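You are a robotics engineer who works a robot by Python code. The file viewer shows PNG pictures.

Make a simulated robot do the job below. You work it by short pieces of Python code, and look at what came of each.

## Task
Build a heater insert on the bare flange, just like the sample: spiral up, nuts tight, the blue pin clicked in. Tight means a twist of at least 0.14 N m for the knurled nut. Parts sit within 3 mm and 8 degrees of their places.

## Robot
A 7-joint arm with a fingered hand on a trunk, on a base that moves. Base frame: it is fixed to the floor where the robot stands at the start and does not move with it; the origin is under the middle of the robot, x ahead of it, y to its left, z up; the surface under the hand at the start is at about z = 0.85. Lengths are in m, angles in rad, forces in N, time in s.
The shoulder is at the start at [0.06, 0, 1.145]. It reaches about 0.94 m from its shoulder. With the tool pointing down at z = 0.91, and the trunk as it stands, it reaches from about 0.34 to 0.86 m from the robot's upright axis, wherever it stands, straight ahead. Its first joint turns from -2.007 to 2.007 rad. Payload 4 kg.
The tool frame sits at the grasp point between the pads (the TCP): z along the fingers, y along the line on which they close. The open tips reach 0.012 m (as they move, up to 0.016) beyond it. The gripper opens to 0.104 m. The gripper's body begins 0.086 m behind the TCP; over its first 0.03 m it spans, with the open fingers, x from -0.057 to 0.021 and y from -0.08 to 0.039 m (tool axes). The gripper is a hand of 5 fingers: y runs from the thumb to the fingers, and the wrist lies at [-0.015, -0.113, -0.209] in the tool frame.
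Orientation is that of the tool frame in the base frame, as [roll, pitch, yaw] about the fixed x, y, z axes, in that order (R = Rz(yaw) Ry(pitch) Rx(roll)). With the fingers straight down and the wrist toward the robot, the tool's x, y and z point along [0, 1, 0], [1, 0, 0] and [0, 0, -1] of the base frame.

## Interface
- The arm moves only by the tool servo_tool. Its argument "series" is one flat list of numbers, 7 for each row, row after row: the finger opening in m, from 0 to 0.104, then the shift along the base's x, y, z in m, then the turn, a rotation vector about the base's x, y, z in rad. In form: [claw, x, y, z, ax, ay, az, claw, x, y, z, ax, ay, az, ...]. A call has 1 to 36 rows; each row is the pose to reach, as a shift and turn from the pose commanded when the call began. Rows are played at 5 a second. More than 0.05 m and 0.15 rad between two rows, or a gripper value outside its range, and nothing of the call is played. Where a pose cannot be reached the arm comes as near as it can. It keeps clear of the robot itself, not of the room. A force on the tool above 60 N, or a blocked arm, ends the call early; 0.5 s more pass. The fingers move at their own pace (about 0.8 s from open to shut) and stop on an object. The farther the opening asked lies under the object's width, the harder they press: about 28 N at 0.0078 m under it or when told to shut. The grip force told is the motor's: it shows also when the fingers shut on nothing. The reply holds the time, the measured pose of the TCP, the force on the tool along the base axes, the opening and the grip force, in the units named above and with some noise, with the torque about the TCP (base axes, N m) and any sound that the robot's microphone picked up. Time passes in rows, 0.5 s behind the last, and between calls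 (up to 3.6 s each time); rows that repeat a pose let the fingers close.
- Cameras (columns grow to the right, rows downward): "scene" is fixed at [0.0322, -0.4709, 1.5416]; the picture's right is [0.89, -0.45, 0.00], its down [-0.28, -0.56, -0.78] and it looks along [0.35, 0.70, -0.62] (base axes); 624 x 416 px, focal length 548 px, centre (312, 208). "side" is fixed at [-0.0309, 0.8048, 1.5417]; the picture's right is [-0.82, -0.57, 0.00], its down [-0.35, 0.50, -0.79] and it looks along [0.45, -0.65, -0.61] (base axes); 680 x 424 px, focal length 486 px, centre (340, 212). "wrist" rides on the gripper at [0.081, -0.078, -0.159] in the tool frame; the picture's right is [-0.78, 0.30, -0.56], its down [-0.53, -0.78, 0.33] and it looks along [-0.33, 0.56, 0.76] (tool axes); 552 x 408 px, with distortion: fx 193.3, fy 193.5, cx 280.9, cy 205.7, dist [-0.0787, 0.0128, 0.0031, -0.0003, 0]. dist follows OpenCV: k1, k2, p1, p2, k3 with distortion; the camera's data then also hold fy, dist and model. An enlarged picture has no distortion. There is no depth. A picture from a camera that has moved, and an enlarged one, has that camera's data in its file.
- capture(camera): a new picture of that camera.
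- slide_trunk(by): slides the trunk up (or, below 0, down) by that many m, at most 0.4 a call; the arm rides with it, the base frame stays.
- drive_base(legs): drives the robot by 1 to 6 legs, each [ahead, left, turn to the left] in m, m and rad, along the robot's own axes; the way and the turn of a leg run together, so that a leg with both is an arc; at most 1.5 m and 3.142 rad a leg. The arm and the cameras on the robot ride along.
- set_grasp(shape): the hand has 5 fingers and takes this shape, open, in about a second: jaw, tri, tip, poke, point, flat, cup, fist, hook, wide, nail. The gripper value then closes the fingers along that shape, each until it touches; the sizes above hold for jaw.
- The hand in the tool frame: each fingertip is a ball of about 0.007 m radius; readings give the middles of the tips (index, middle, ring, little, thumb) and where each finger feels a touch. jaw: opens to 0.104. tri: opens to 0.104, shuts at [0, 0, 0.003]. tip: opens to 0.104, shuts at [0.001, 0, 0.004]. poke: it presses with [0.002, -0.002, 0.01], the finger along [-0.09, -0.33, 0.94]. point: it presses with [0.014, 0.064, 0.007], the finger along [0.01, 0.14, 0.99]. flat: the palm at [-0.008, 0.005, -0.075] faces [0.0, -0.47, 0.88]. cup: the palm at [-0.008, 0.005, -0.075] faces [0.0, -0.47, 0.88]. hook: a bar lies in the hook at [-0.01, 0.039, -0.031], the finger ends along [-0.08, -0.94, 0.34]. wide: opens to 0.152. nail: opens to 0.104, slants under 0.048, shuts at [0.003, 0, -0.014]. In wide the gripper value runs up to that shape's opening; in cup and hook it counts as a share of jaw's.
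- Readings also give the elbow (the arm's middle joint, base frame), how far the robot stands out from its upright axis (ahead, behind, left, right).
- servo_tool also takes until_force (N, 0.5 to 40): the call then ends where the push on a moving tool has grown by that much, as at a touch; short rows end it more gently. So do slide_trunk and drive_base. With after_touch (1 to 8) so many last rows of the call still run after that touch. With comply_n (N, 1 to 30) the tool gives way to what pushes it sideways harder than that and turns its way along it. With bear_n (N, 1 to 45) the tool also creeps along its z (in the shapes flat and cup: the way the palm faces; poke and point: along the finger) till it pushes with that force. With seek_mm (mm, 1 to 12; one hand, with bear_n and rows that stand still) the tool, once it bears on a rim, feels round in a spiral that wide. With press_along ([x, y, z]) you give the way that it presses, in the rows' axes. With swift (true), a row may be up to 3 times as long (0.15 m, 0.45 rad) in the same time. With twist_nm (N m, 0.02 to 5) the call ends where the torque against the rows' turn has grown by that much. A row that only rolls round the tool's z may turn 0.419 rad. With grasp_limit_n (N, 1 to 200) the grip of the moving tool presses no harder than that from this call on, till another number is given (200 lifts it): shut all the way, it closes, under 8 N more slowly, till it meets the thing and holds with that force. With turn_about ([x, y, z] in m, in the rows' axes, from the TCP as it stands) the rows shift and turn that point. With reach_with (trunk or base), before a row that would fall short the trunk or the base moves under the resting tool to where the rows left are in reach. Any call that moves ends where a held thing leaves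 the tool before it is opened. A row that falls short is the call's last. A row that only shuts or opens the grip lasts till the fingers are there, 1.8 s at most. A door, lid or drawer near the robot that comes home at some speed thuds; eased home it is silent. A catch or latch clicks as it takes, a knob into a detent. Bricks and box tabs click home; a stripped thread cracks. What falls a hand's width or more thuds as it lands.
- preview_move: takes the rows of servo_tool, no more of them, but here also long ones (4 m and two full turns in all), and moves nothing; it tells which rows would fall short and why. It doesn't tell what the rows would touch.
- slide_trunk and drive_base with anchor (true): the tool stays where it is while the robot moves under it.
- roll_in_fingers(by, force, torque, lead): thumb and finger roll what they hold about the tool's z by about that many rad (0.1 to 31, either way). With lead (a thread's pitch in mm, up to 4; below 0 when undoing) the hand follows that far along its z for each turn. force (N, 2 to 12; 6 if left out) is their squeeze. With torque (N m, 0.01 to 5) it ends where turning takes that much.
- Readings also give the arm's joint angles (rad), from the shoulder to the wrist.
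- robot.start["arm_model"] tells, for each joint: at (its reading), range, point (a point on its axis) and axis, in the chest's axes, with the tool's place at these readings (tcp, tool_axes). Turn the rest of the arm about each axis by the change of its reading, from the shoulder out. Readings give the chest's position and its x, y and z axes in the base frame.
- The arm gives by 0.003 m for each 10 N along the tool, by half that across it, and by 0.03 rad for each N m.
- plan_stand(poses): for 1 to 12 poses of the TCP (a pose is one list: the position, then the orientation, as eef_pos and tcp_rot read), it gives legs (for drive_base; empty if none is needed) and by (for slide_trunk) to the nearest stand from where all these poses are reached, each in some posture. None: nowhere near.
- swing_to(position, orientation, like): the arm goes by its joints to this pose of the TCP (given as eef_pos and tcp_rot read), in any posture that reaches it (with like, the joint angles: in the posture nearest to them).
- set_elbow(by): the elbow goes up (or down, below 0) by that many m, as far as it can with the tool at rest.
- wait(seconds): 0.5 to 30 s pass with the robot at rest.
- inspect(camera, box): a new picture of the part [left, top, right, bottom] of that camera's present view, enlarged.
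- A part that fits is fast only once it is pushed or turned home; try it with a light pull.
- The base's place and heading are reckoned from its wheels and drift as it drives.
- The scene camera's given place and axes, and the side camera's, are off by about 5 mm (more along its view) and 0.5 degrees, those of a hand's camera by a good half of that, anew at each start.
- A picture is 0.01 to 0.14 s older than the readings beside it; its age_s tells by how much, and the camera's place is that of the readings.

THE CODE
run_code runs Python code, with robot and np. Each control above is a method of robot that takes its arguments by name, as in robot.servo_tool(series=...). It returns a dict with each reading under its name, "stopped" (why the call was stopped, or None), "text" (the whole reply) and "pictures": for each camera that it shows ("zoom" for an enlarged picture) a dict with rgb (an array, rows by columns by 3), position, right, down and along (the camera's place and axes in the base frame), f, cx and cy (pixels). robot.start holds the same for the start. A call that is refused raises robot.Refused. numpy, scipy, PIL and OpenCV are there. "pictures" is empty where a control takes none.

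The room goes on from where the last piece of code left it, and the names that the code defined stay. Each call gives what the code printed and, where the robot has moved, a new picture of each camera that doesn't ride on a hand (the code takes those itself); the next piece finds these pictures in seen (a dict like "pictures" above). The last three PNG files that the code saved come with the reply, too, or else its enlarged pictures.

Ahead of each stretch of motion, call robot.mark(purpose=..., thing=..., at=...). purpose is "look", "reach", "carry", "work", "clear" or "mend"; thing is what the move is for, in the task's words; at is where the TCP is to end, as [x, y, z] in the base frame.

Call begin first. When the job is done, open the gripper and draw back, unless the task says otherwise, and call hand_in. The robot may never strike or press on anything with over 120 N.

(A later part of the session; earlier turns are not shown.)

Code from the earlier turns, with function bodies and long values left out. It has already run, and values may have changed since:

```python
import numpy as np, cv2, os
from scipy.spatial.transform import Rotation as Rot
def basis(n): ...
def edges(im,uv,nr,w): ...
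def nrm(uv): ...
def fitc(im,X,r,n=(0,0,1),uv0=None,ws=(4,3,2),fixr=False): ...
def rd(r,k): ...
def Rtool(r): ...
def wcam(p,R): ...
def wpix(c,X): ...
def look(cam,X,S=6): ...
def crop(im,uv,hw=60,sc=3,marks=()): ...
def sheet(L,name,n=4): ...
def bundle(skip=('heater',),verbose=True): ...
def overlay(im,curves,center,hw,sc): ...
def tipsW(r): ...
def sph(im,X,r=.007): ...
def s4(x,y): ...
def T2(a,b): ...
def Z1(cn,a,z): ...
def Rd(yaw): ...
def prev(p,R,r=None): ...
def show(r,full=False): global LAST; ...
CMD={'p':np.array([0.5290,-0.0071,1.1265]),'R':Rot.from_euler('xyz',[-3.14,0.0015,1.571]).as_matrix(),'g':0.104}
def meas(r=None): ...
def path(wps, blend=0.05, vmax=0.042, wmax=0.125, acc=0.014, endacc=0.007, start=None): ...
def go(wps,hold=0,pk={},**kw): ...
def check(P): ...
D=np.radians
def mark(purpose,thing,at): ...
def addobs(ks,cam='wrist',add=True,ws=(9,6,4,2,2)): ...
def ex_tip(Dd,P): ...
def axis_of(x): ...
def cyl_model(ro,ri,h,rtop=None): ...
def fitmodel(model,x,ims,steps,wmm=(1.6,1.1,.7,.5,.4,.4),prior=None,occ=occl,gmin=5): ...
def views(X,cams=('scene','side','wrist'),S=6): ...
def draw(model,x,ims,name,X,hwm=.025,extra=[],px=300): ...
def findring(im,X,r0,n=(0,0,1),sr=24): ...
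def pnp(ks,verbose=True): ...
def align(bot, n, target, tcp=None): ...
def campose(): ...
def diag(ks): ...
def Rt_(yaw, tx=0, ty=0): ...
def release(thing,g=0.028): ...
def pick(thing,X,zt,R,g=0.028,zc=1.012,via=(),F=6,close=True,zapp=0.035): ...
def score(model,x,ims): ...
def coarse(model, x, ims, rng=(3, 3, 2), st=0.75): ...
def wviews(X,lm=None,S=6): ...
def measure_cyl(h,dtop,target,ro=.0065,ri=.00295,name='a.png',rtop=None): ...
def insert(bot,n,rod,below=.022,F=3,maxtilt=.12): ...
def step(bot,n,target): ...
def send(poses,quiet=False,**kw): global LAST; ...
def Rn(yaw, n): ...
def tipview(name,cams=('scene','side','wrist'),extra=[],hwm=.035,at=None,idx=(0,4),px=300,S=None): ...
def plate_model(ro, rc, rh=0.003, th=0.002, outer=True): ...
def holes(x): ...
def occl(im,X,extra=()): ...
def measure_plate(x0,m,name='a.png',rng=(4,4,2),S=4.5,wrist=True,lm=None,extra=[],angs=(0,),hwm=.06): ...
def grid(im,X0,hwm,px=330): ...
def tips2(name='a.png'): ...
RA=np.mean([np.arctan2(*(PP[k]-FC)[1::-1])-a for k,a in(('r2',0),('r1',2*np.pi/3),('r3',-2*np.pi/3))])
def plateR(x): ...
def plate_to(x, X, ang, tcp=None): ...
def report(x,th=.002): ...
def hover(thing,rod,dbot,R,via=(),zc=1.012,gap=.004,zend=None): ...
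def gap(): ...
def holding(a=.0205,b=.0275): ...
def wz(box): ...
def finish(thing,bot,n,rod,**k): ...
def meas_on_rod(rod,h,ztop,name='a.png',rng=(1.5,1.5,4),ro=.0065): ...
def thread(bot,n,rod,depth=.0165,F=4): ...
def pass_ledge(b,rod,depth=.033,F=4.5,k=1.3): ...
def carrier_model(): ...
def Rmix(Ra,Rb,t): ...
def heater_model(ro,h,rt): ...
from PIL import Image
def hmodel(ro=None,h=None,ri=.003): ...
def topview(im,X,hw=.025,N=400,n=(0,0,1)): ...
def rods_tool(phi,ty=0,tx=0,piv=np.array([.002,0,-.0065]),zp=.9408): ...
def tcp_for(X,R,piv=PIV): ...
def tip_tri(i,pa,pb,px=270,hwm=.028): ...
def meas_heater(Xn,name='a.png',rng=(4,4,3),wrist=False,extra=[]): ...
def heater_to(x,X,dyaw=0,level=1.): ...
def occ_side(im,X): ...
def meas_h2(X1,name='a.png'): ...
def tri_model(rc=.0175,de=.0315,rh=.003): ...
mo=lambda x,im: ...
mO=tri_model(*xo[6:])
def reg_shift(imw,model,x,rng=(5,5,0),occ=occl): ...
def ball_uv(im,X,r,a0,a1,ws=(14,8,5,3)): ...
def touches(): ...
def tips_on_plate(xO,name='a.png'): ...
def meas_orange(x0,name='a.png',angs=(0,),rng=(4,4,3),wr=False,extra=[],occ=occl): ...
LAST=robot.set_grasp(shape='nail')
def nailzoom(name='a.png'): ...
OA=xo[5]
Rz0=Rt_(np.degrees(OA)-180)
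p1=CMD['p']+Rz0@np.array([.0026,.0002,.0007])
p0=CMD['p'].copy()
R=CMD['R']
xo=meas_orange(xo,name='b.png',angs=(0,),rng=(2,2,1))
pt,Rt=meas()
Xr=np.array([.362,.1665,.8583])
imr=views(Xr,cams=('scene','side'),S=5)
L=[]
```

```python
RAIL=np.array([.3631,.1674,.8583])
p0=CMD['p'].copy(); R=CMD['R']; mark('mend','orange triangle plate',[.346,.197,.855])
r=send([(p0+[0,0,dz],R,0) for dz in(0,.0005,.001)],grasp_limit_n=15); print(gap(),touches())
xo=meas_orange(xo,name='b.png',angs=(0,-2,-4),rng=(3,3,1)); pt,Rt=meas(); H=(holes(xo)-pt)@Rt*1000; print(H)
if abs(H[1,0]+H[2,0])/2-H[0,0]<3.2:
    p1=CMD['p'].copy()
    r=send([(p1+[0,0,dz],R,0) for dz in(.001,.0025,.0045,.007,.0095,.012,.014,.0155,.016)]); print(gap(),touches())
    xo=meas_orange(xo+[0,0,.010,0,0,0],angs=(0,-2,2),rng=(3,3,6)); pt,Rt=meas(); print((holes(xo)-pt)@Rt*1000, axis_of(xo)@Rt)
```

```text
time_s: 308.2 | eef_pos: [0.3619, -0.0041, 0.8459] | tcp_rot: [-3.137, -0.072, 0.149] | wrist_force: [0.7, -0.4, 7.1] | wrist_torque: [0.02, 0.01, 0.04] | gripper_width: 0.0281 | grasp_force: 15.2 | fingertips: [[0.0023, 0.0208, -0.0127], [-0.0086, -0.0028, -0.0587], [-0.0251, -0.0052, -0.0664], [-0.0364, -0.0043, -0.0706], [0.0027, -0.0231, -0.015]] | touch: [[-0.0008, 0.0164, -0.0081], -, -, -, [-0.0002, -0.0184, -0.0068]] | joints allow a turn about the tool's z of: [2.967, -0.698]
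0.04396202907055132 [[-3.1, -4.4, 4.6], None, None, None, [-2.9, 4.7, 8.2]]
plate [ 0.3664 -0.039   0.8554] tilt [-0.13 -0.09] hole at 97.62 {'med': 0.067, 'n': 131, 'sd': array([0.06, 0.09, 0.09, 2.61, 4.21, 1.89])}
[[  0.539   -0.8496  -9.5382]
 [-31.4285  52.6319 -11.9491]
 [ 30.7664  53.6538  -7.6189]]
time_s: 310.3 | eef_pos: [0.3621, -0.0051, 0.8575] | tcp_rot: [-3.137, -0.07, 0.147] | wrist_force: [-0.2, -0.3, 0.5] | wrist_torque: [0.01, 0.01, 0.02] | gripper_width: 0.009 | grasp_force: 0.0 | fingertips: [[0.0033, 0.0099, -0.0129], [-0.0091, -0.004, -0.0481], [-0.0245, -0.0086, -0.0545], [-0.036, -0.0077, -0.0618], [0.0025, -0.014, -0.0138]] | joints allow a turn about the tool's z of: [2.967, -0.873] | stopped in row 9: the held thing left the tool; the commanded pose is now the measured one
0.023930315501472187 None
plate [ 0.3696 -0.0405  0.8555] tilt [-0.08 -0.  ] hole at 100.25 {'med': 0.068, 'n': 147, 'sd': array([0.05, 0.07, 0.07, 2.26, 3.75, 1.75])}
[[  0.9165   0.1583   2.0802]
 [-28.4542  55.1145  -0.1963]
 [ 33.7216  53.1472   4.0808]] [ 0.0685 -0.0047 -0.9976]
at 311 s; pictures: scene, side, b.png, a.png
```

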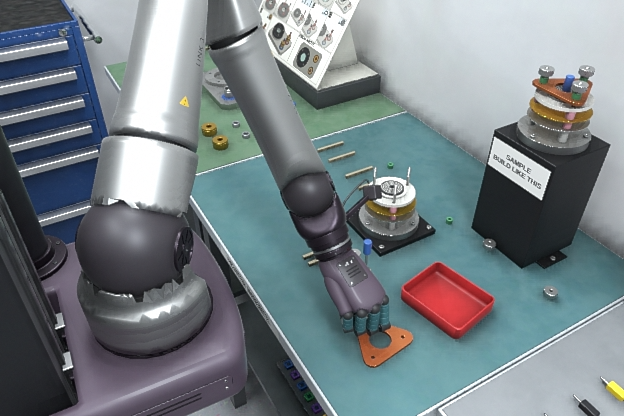

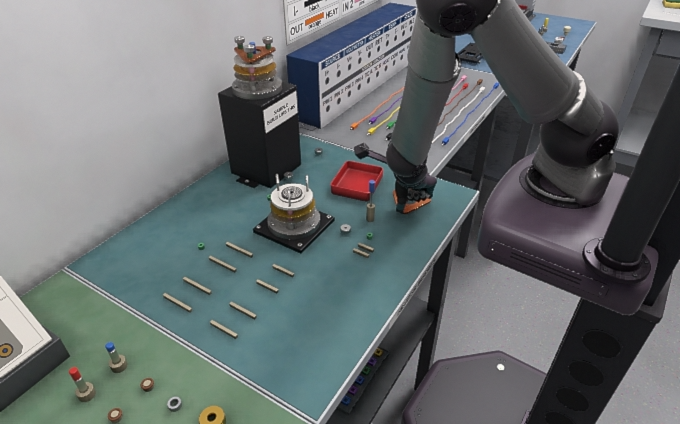

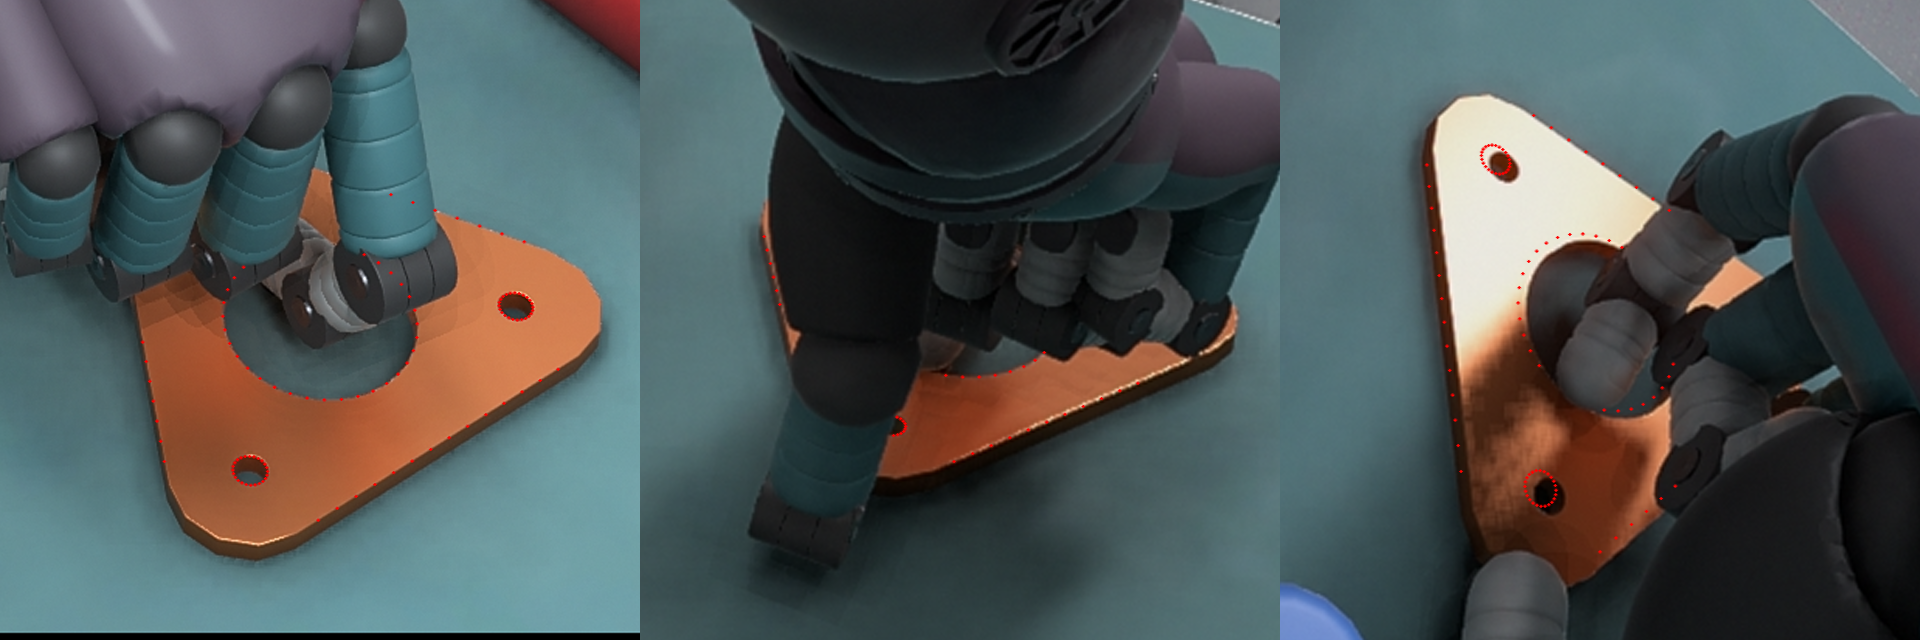

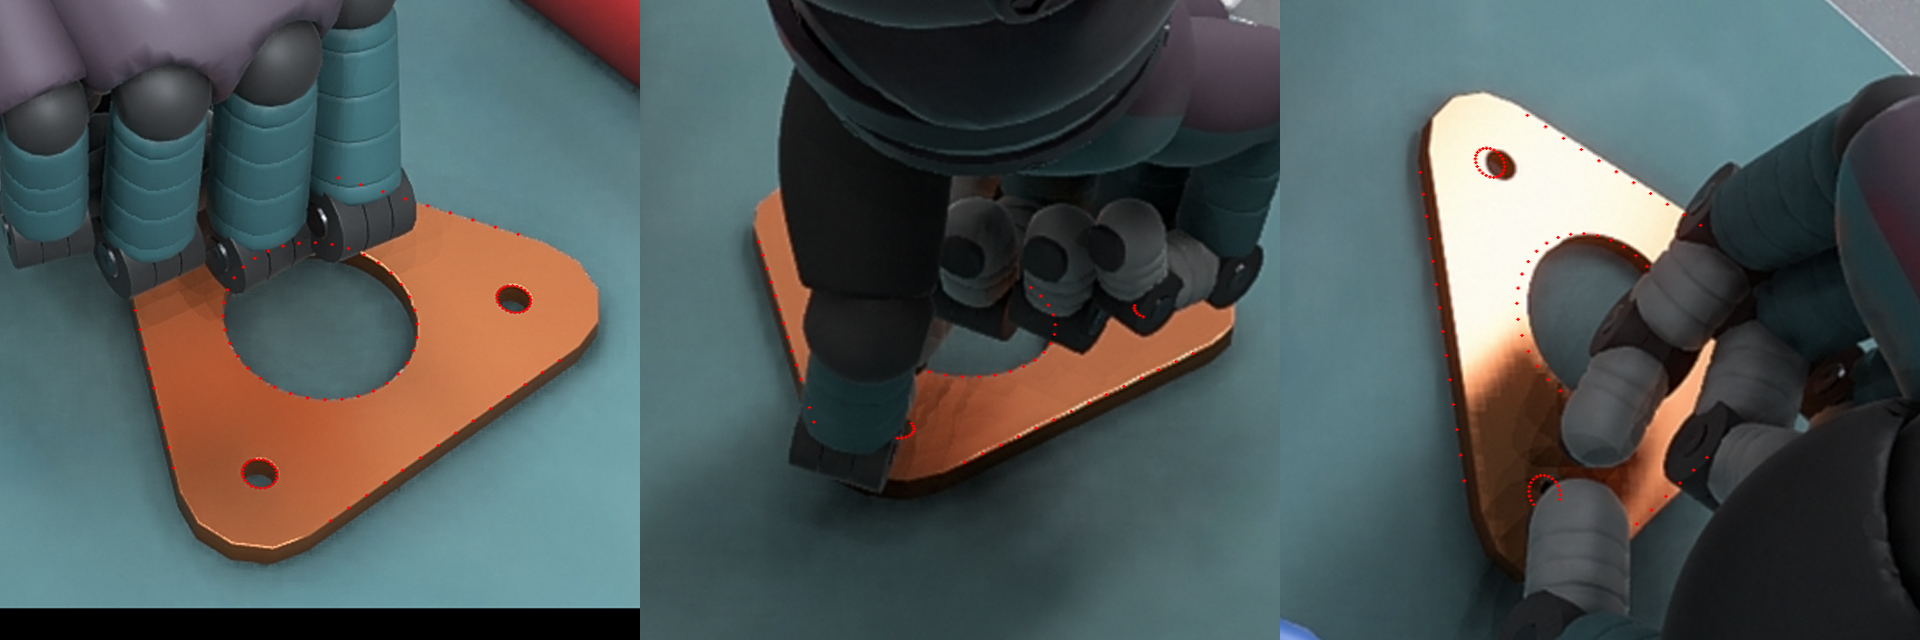

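```python
Xc=np.array([.28,-.15,.8503]); im=look('side',Xc,S=4); hw=im.c['f']*.12/np.linalg.norm(im.c['p']-Xc)
im2=look('scene',np.array([.33,-.14,.85]),S=3)
sheet([overlay(im,[],Xc,hw,350/hw),topview(im,Xc,.14,700)],'a.png',2)
Xb=np.array([.40,.27,.8503]); i1=look('side',Xb,S=1.8); i2=look('scene',Xb,S=1.8)
sheet([topview(i1,Xb,.2,800),topview(i2,Xb,.2,800)],'b.png',2)
Image.fromarray(cv2.resize(robot.capture(camera='wrist')['pictures']['wrist']['rgb'],None,fx=2,fy=2,interpolation=cv2.INTER_CUBIC)).save('c.png')
```

```text
at 311 s; pictures: a.png, b.png, c.png
```

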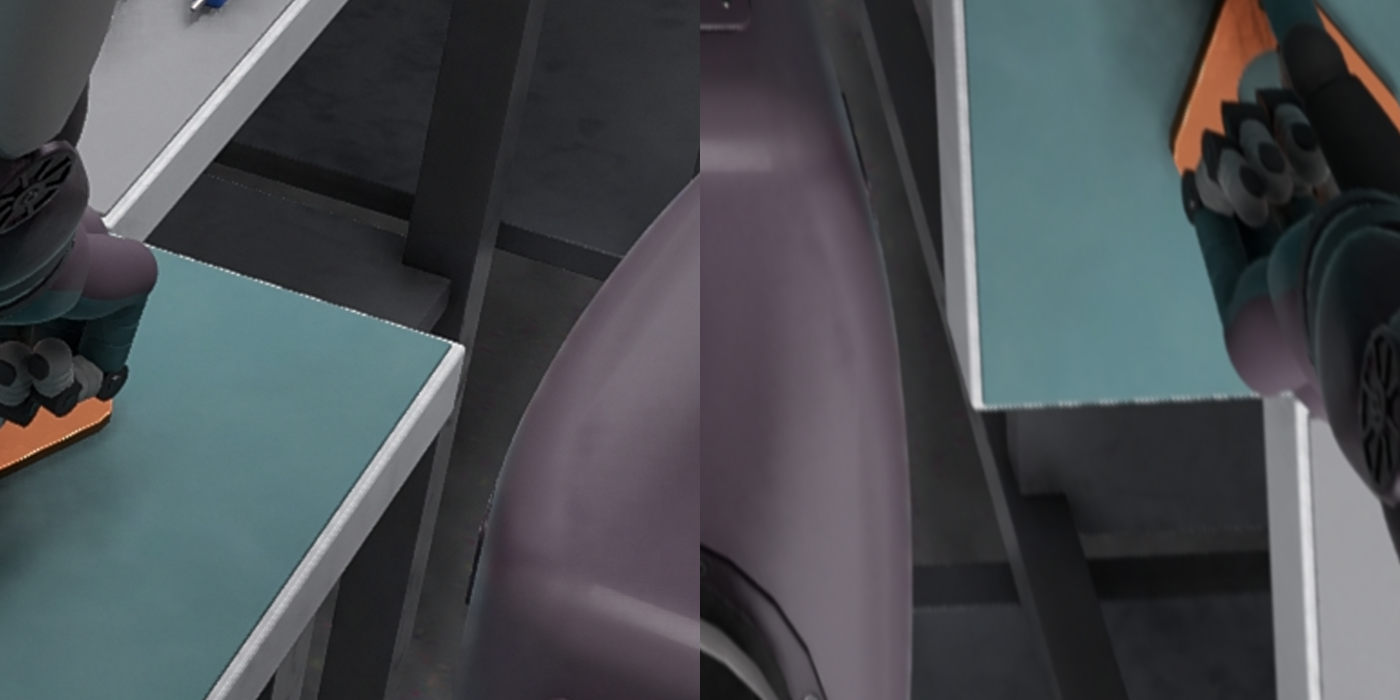

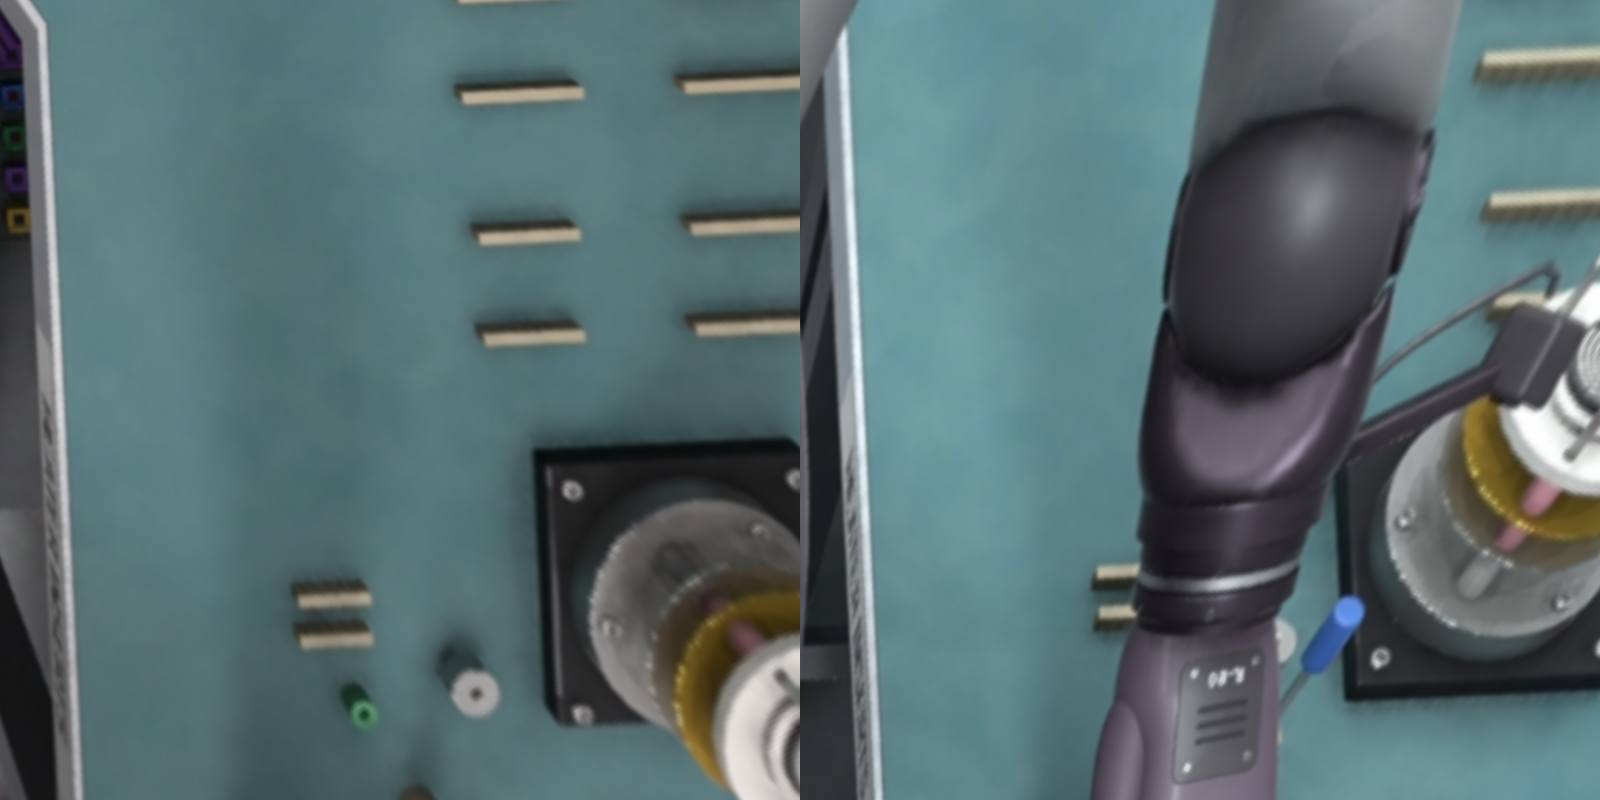

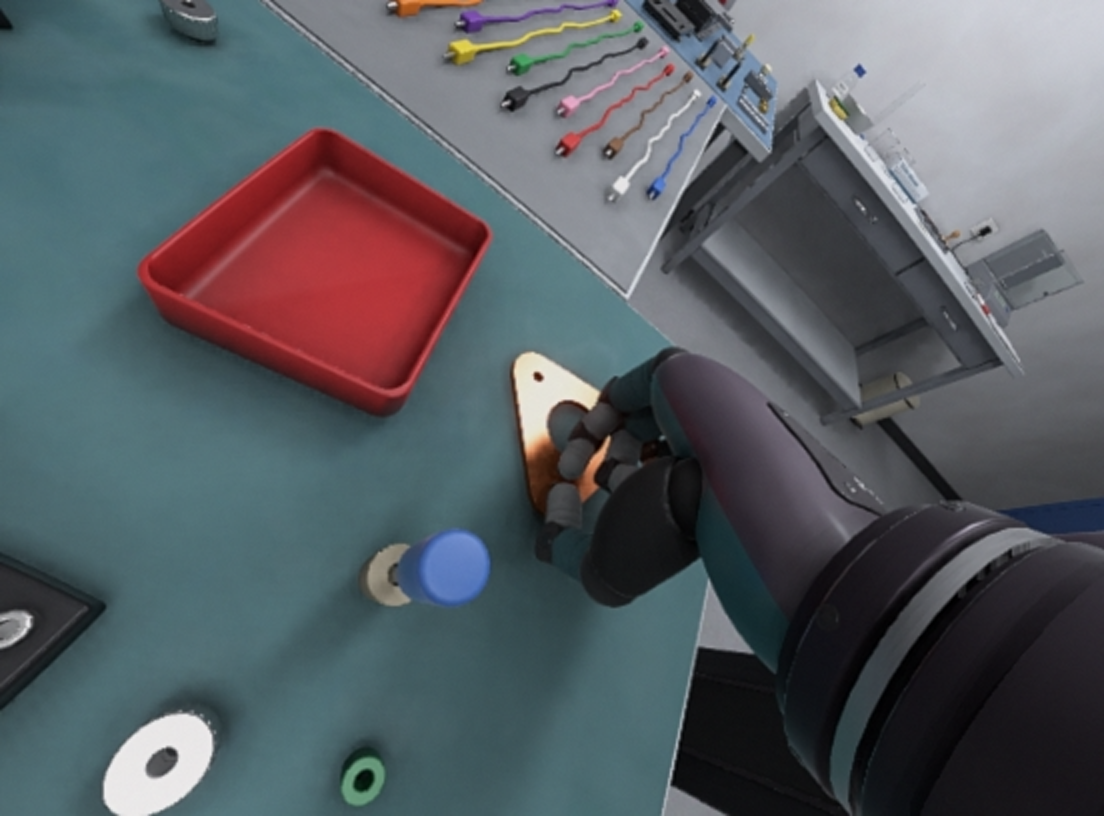

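```python
Xc=np.array([.2512,-.1736,.8503]); im=look('side',Xc+[.015,.015,0],S=6)
tv=topview(im,Xc+[.02,.02,0],.05,800)
for q in (Xc,): cv2.circle(tv,(400-160,400+160),3,(255,0,0),-1)
hw=im.c['f']*.05/np.linalg.norm(im.c['p']-Xc)
sheet([tv,overlay(im,[],Xc+[.015,.015,0],hw,400/hw)],'a.png',2)
def pose(p,R): return [float(a) for a in p]+[float(a) for a in Rot.from_matrix(R).as_euler('xyz')]
PS=[pose([.2642,-.1467,.853],Rt_(-57.3)),pose([.2505,-.1256,.846],Rt_(-57.3,0,4)),pose([.2642,-.1467,.90],Rt_(-57.3)),pose([.5275,.193,.99],Rt_(-57.3))]
print(robot.plan_stand(poses=PS)['text'])
print(robot.plan_stand(poses=PS+[pose([.648,.351,.86],Rt_(20)),pose([.673,-.092,.86],Rt_(0)),pose([.5685,.187,.99],Rt_(0))])['text'])
```

```text
legs: []
by: 0.2
legs: [[0.075, 0.15, 0.0]]
by: 0.0
at 311 s; pictures: scene, side, a.png
```

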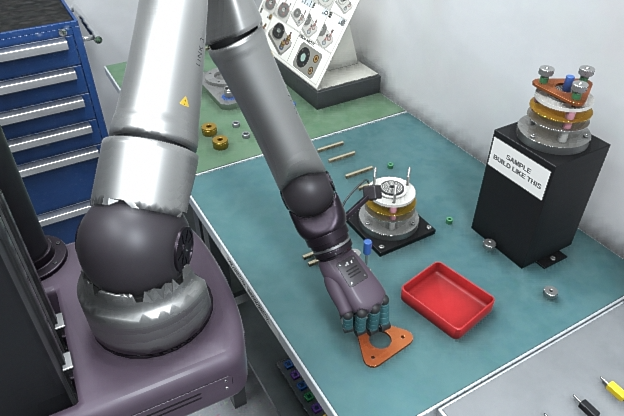

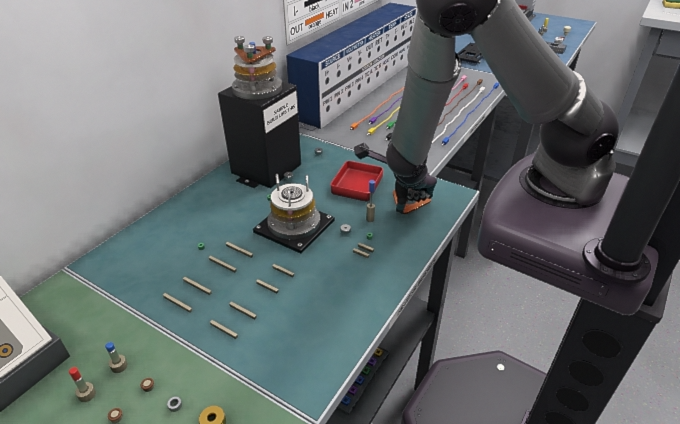

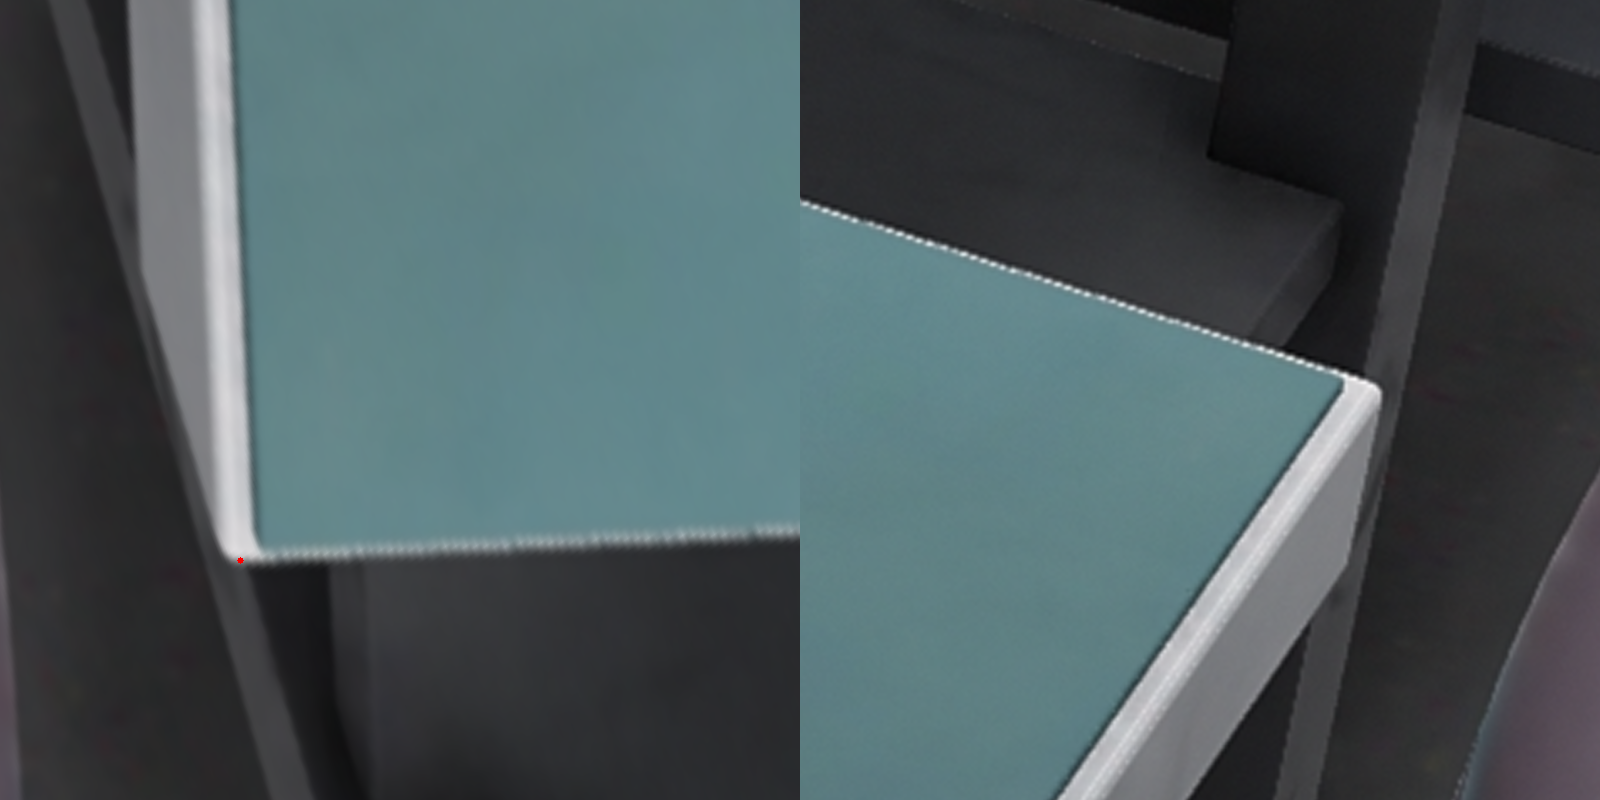

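```python
APEX=np.array([.2497,-.1763,.8503]); e1=np.array([np.cos(RA),np.sin(RA),0]); e2=np.array([-np.sin(RA),np.cos(RA),0])
OX=xo[:3].copy(); OA=xo[5]; u=np.array([np.cos(OA),np.sin(OA),0]); OG=OX+u*.0346; yw=np.degrees(OA)-180; Rz0=Rt_(yw)
mark('mend','orange triangle plate',np.r_[OG[:2],.846])
LAST=robot.drive_base(legs=[[-.11,0,0]],anchor=True); print(LAST['text'])
CMD['p'],CMD['R']=meas(); CMD['g']=0.009
tips_on_plate(np.r_[OX,0,0,OA])
```

```text
time_s: 313.3
eef_pos: [0.365, -0.0048, 0.8574]
tcp_rot: [-3.138, -0.071, 0.144]
wrist_force: [1.1, 0.6, 0.3]
wrist_torque: [-0.01, -0.03, -0.01]
gripper_width: 0.0001
grasp_force: 14.7
shape: nail
fingertips: [[0.005, 0.0025, -0.014], [-0.0091, -0.0019, -0.059], [-0.0259, -0.0056, -0.0664], [-0.0359, -0.0054, -0.07], [0.003, -0.0067, -0.0151]]
joint angles: [-0.656, 0.869, -0.457, 1.967, -0.635, 0.513, 2.365]
elbow: [0.1668, 0.164, 1.3724]
trunk travel left (down, up): [-0.729, 0.261]
robot x, y, heading: [-0.1085, 0.0008, -0.004]
stands out: [0.497, 0.276, 0.276, 0.276]
chest position: [-0.1061, 0.0011, 1.1478]
chest axes: [[1.0, -0.0011, -0.0015], [0.0011, 1.0, -0.0012], [0.0015, 0.0012, 1.0]]
apparent shift mm [-0.28 -2.26  0.71] {'med': 0.072, 'n': 64, 'sd': array([0.09, 0.33, 0.43])}
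0.3239285919970978 0.8125019539178611
thumb [  2.91  -7.99 -17.2 ]
index [  4.37  -0.89 -16.22]
by readings [[  4.    -7.94 -17.2 ]
 [  5.76   1.33 -16.22]]
at 313 s; pictures: scene, side, a.png
```

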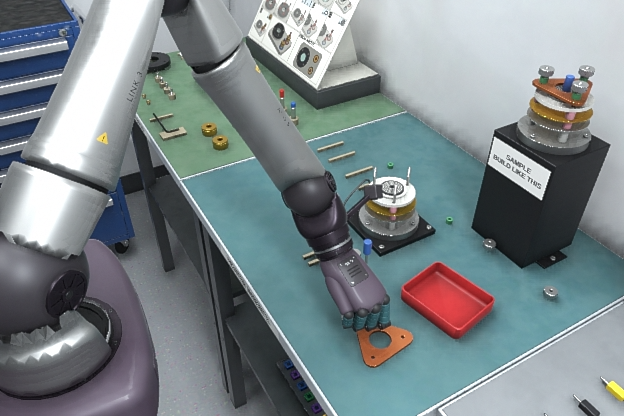

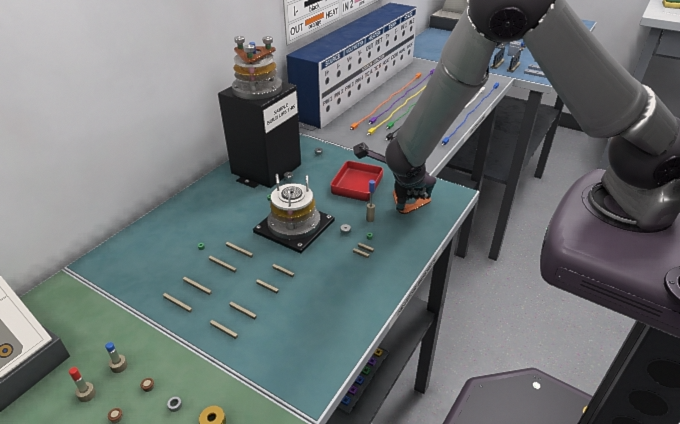

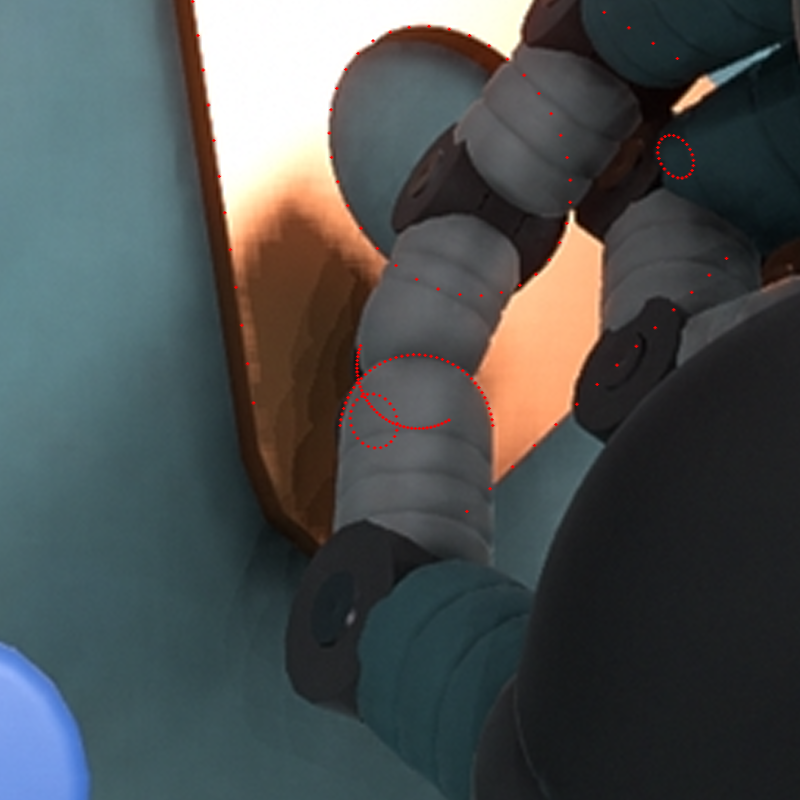

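```python
p0=CMD['p'].copy(); R0_=CMD['R']; R=Rt_(yw,.5,2); d=Rz0@np.array([-.0004,.003,0]); p1=np.r_[(p0+d)[:2],.8452]
r=send([(p0+d*.6,Rmix(R0_,R,.5),.04),(p0+d-[0,0,.002],R,.04),(p0+d-[0,0,.007],R,.04),(p1+[0,0,.0015],R,.04),(p1,R,.04),(p1,R,0),(p1,R,0)],grasp_limit_n=9,until_force=8); print(gap(),touches())
xo=meas_orange(xo,name='b.png',angs=(0,-2,2),rng=(3,3,1)); pt,Rt=meas(); print((holes(xo)-pt)@Rt*1000)
CORN=APEX+.019*e1+.020*e2; CORN[2]=.8555
def flat_to(x,X,ang):
    Rr=Rot.from_euler('z',ang-x[5]).as_matrix(); tcp=meas()[0]; p=X+Rr@(tcp-x[:3])+(CMD['p']-tcp); p[2]=CMD['p'][2]; return p,Rr@CMD['R']
pe,Re=flat_to(xo,CORN+.012*e1+.014*e2,RA+D(120))
P=path([(pe,Re,0)],vmax=.014,acc=.003,endacc=.002,wmax=.05); t=check(P); print(t,len(P),pe)
```

```text
time_s: 316.2 | eef_pos: [0.3647, -0.008, 0.8453] | tcp_rot: [-3.13, -0.039, 0.177] | wrist_force: [-0.5, 0.7, 1.9] | mean force: [-0.18, 0.73, 1.32] | wrist_torque: [0.04, 0.01, 0.02] | gripper_width: 0.028 | grasp_force: 9.0 | fingertips: [[0.0023, 0.0213, -0.0129], [-0.0095, -0.0037, -0.0539], [-0.0252, -0.0078, -0.0618], [-0.0366, -0.0083, -0.0672], [0.0026, -0.024, -0.0145]] | touch: [[0.0005, 0.0161, -0.008], -, -, -, [-0.0004, -0.0184, -0.0072]] | joints allow a turn about the tool's z of: [2.443, -5.236]
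0.045329240011277486 [[-1.8, -5.2, 4.9], None, None, None, [-3.0, 5.6, 7.3]]
plate [ 0.3697 -0.0407  0.8555] tilt [-0.06  0.06] hole at 100.33 {'med': 0.064, 'n': 129, 'sd': array([0.06, 0.08, 0.07, 2.47, 3.86, 1.83])}
[[ -0.5539  -3.0073 -10.1904]
 [-31.525   51.0784 -12.0695]
 [ 30.783   50.8976  -9.6863]]
every row is in reach 16 [ 0.2624 -0.1123  0.8452]
at 316 s; pictures: scene, side, b.png
```

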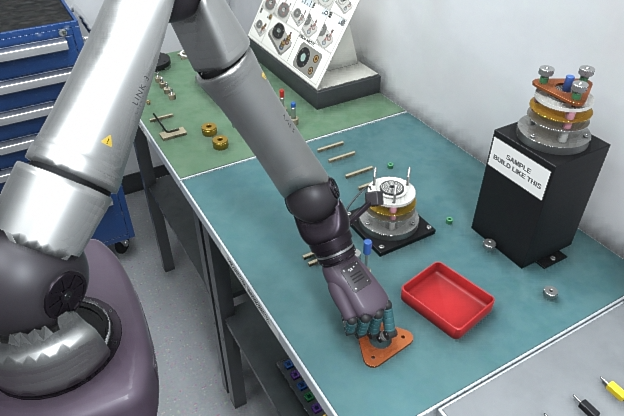

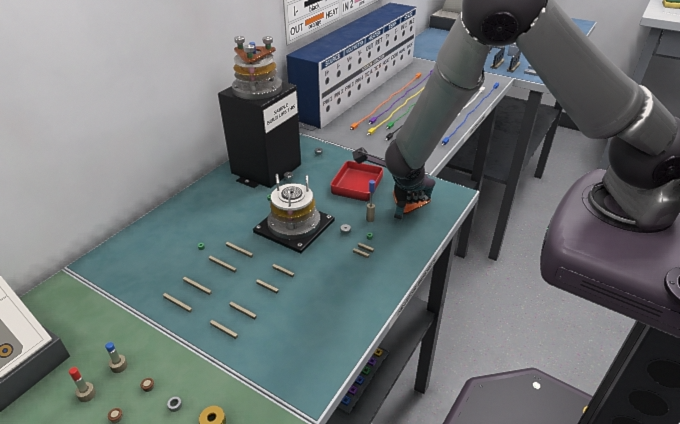

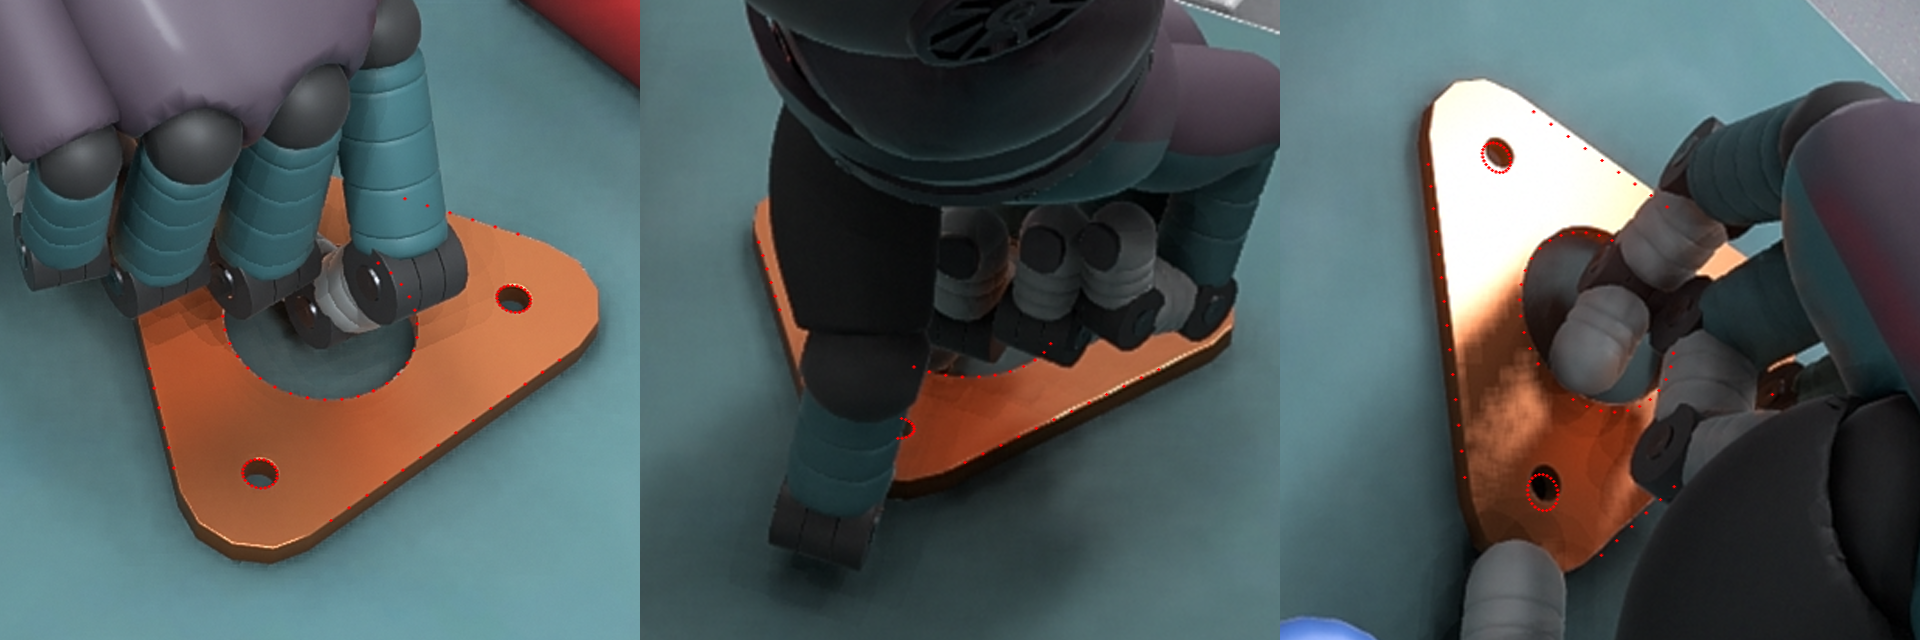

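```python
mark('mend','orange triangle plate',pe+[-.012,-.014,0])
r=send(P,until_force=None) if False else send(P); print(gap(),touches())
def meas_corner(x0,name='a.png',angs=(0,-3,3,-6,6),z=.8555):
    # plate flat on the mat: side camera only, height fixed
    im=look('side',x0[:3],S=6); m3=lambda y,i: mO(np.r_[y[0],y[1],z,0,0,y[2]],i); best=None
    for da in angs:
        x=np.array(x0,float); x[2]=z; x[5]+=D(da); x=coarse(mO,x,[im],(5,5,0),1.)
        y,info=fitmodel(m3,[x[0],x[1],x[5]],[im],[1e-3,1e-3,.025],wmm=(2,1.5,1.,.7,.5,.4)); x=np.r_[y[0],y[1],z,0,0,y[2]]; sc=score(mO,x,[im])
        if best is None or sc>best[0]: best=(sc,x,info)
    _,x,info=best; print('plate',x[:3],round(np.degrees(x[5]),2),info,'margins front/right mm',round((x[:3]-APEX)@e1*1000,1),round((x[:3]-APEX)@e2*1000,1))
    ed=np.vstack([APEX+np.outer(np.linspace(0,.09,20),e) for e in(e1,e2)])
    draw(mO,x,[im,look('wrist',x[:3],S=2.2)],name,x[:3],hwm=.075,extra=[ed],px=400); return x
xo=meas_corner(np.r_[CORN+.012*e1+.014*e2,0,0,RA+D(120)]); pt,Rt=meas(); print((holes(xo)-pt)@Rt*1000,rd(LAST,'joint angles'))
```

```text
time_s: 319.7 | eef_pos: [0.2627, -0.1119, 0.846] | tcp_rot: [-3.132, -0.033, 0.571] | wrist_force: [1.2, 0.4, 2.6] | wrist_torque: [-0.01, -0.01, 0.04] | gripper_width: 0.028 | grasp_force: 9.0 | fingertips: [[0.003, 0.0205, -0.0142], [-0.0089, -0.003, -0.0589], [-0.0256, -0.0051, -0.0649], [-0.0369, -0.0061, -0.0704], [0.0026, -0.024, -0.0145]] | touch: [[0.0001, 0.0162, -0.009], -, -, -, [0.0005, -0.0182, -0.0075]] | joints allow a turn about the tool's z of: [3.491, -4.887]
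0.04450280890011325 [[-2.9, -4.3, 5.2], None, None, None, [-2.1, 5.8, 7.0]]
plate [ 0.2806 -0.1397  0.8555] 122.22 {'med': 0.064, 'n': 61, 'sd': array([0.08, 0.09, 3.24])} margins front/right mm 32.5 35.1
[[  0.6083  -3.0282  -9.4565]
 [-31.0209  50.6855 -11.0159]
 [ 31.2966  51.2487  -8.964 ]] [-0.918  1.332 -1.038  2.41  -0.716 -0.562  2.215]
at 320 s; pictures: scene, side, a.png
```

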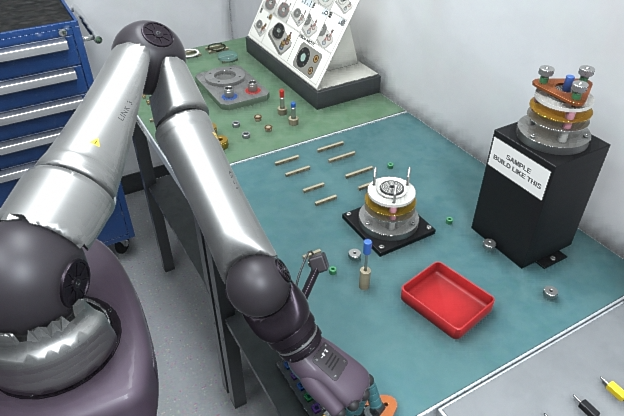

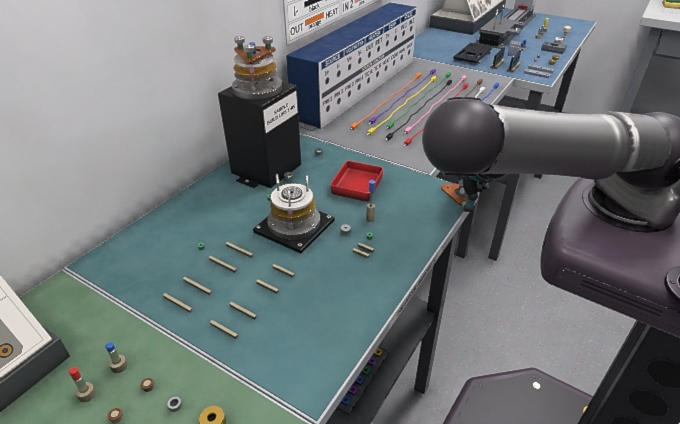

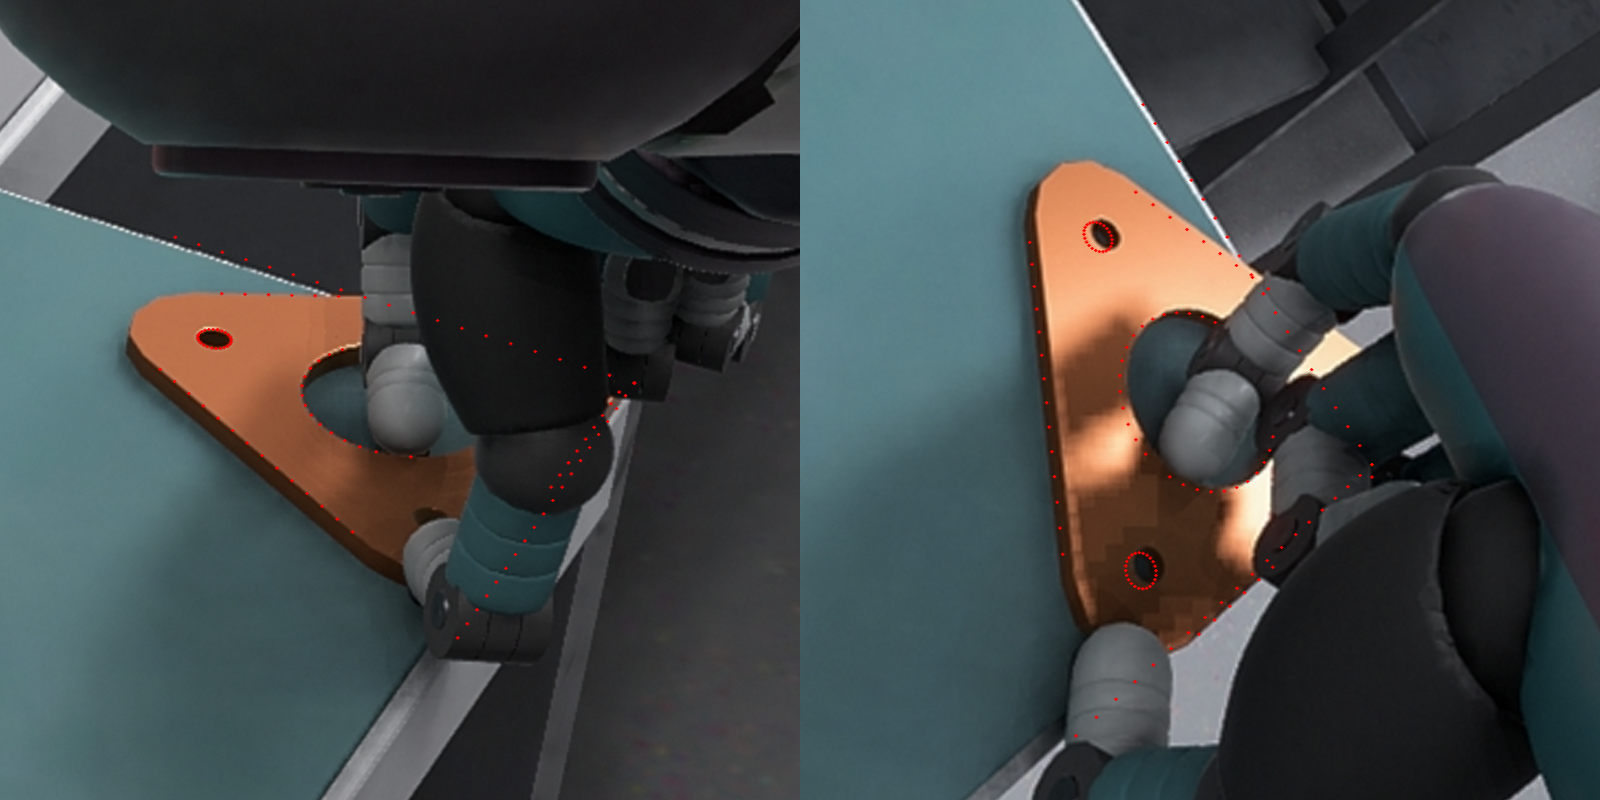

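```python
pe,Re=flat_to(xo,CORN,RA+D(120)); pe[2]+=.0004
P=path([(pe,Re,0)],vmax=.006,acc=.002,endacc=.0015); t=check(P); print(t,len(P))
r=send(P); print(gap(),touches())
xo=meas_corner(np.r_[CORN,0,0,RA+D(120)],angs=(0,-2,2)); pt,Rt=meas(); print((holes(xo)-pt)@Rt*1000,rd(LAST,'joint angles'))
u=np.array([np.cos(xo[5]),np.sin(xo[5]),0]); Rw=Rt_(np.degrees(xo[5])-180,0,0); pw=np.r_[(xo[:3]+u*.0095)[:2],.853]
print(check([(CMD['p']+[0,0,.02],CMD['R'],.04),(pw+[0,0,.03],Rw,.1),(pw,Rw,.1),(pw+[0,0,.02],Rw,.1),(pw+[.04,.04,.03],Rw,.1),(pw+[.1,.1,.12],Rw,.1),(np.array([.527,.193,.99]),Rw,.1),(np.array([.527,.193,.95]),Rw,.1)]))
```

```text
every row is in reach 7
time_s: 321.5 | eef_pos: [0.2504, -0.1289, 0.8469] | tcp_rot: [-3.136, -0.032, 0.578] | wrist_force: [0.6, 2.1, 4.4] | wrist_torque: [-0.01, 0.03, 0.04] | gripper_width: 0.0277 | grasp_force: 8.9 | fingertips: [[0.003, 0.0205, -0.0142], [-0.0089, -0.003, -0.0589], [-0.0249, -0.0048, -0.0658], [-0.0369, -0.0061, -0.0704], [0.0005, -0.0235, -0.0134]] | touch: [[0.0001, 0.0165, -0.0085], -, -, -, [0.0028, -0.0179, -0.0083]] | joints allow a turn about the tool's z of: [3.665, -4.887]
0.044078225917112406 [[-2.9, -4.0, 5.7], None, None, None, [2.3, 5.6, 5.1]]
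plate [ 0.2687 -0.1563  0.8555] 120.35 {'med': 0.067, 'n': 75, 'sd': array([0.07, 0.07, 2.5 ])} margins front/right mm 19.9 19.1
[[  2.347   -3.076   -8.5122]
 [-31.3839  49.3486  -9.8852]
 [ 30.8653  52.3707  -7.9094]] [-0.874  1.386 -1.056  2.438 -0.668 -0.66   2.15 ]
every row is in reach
at 322 s; pictures: scene, side, a.png
```

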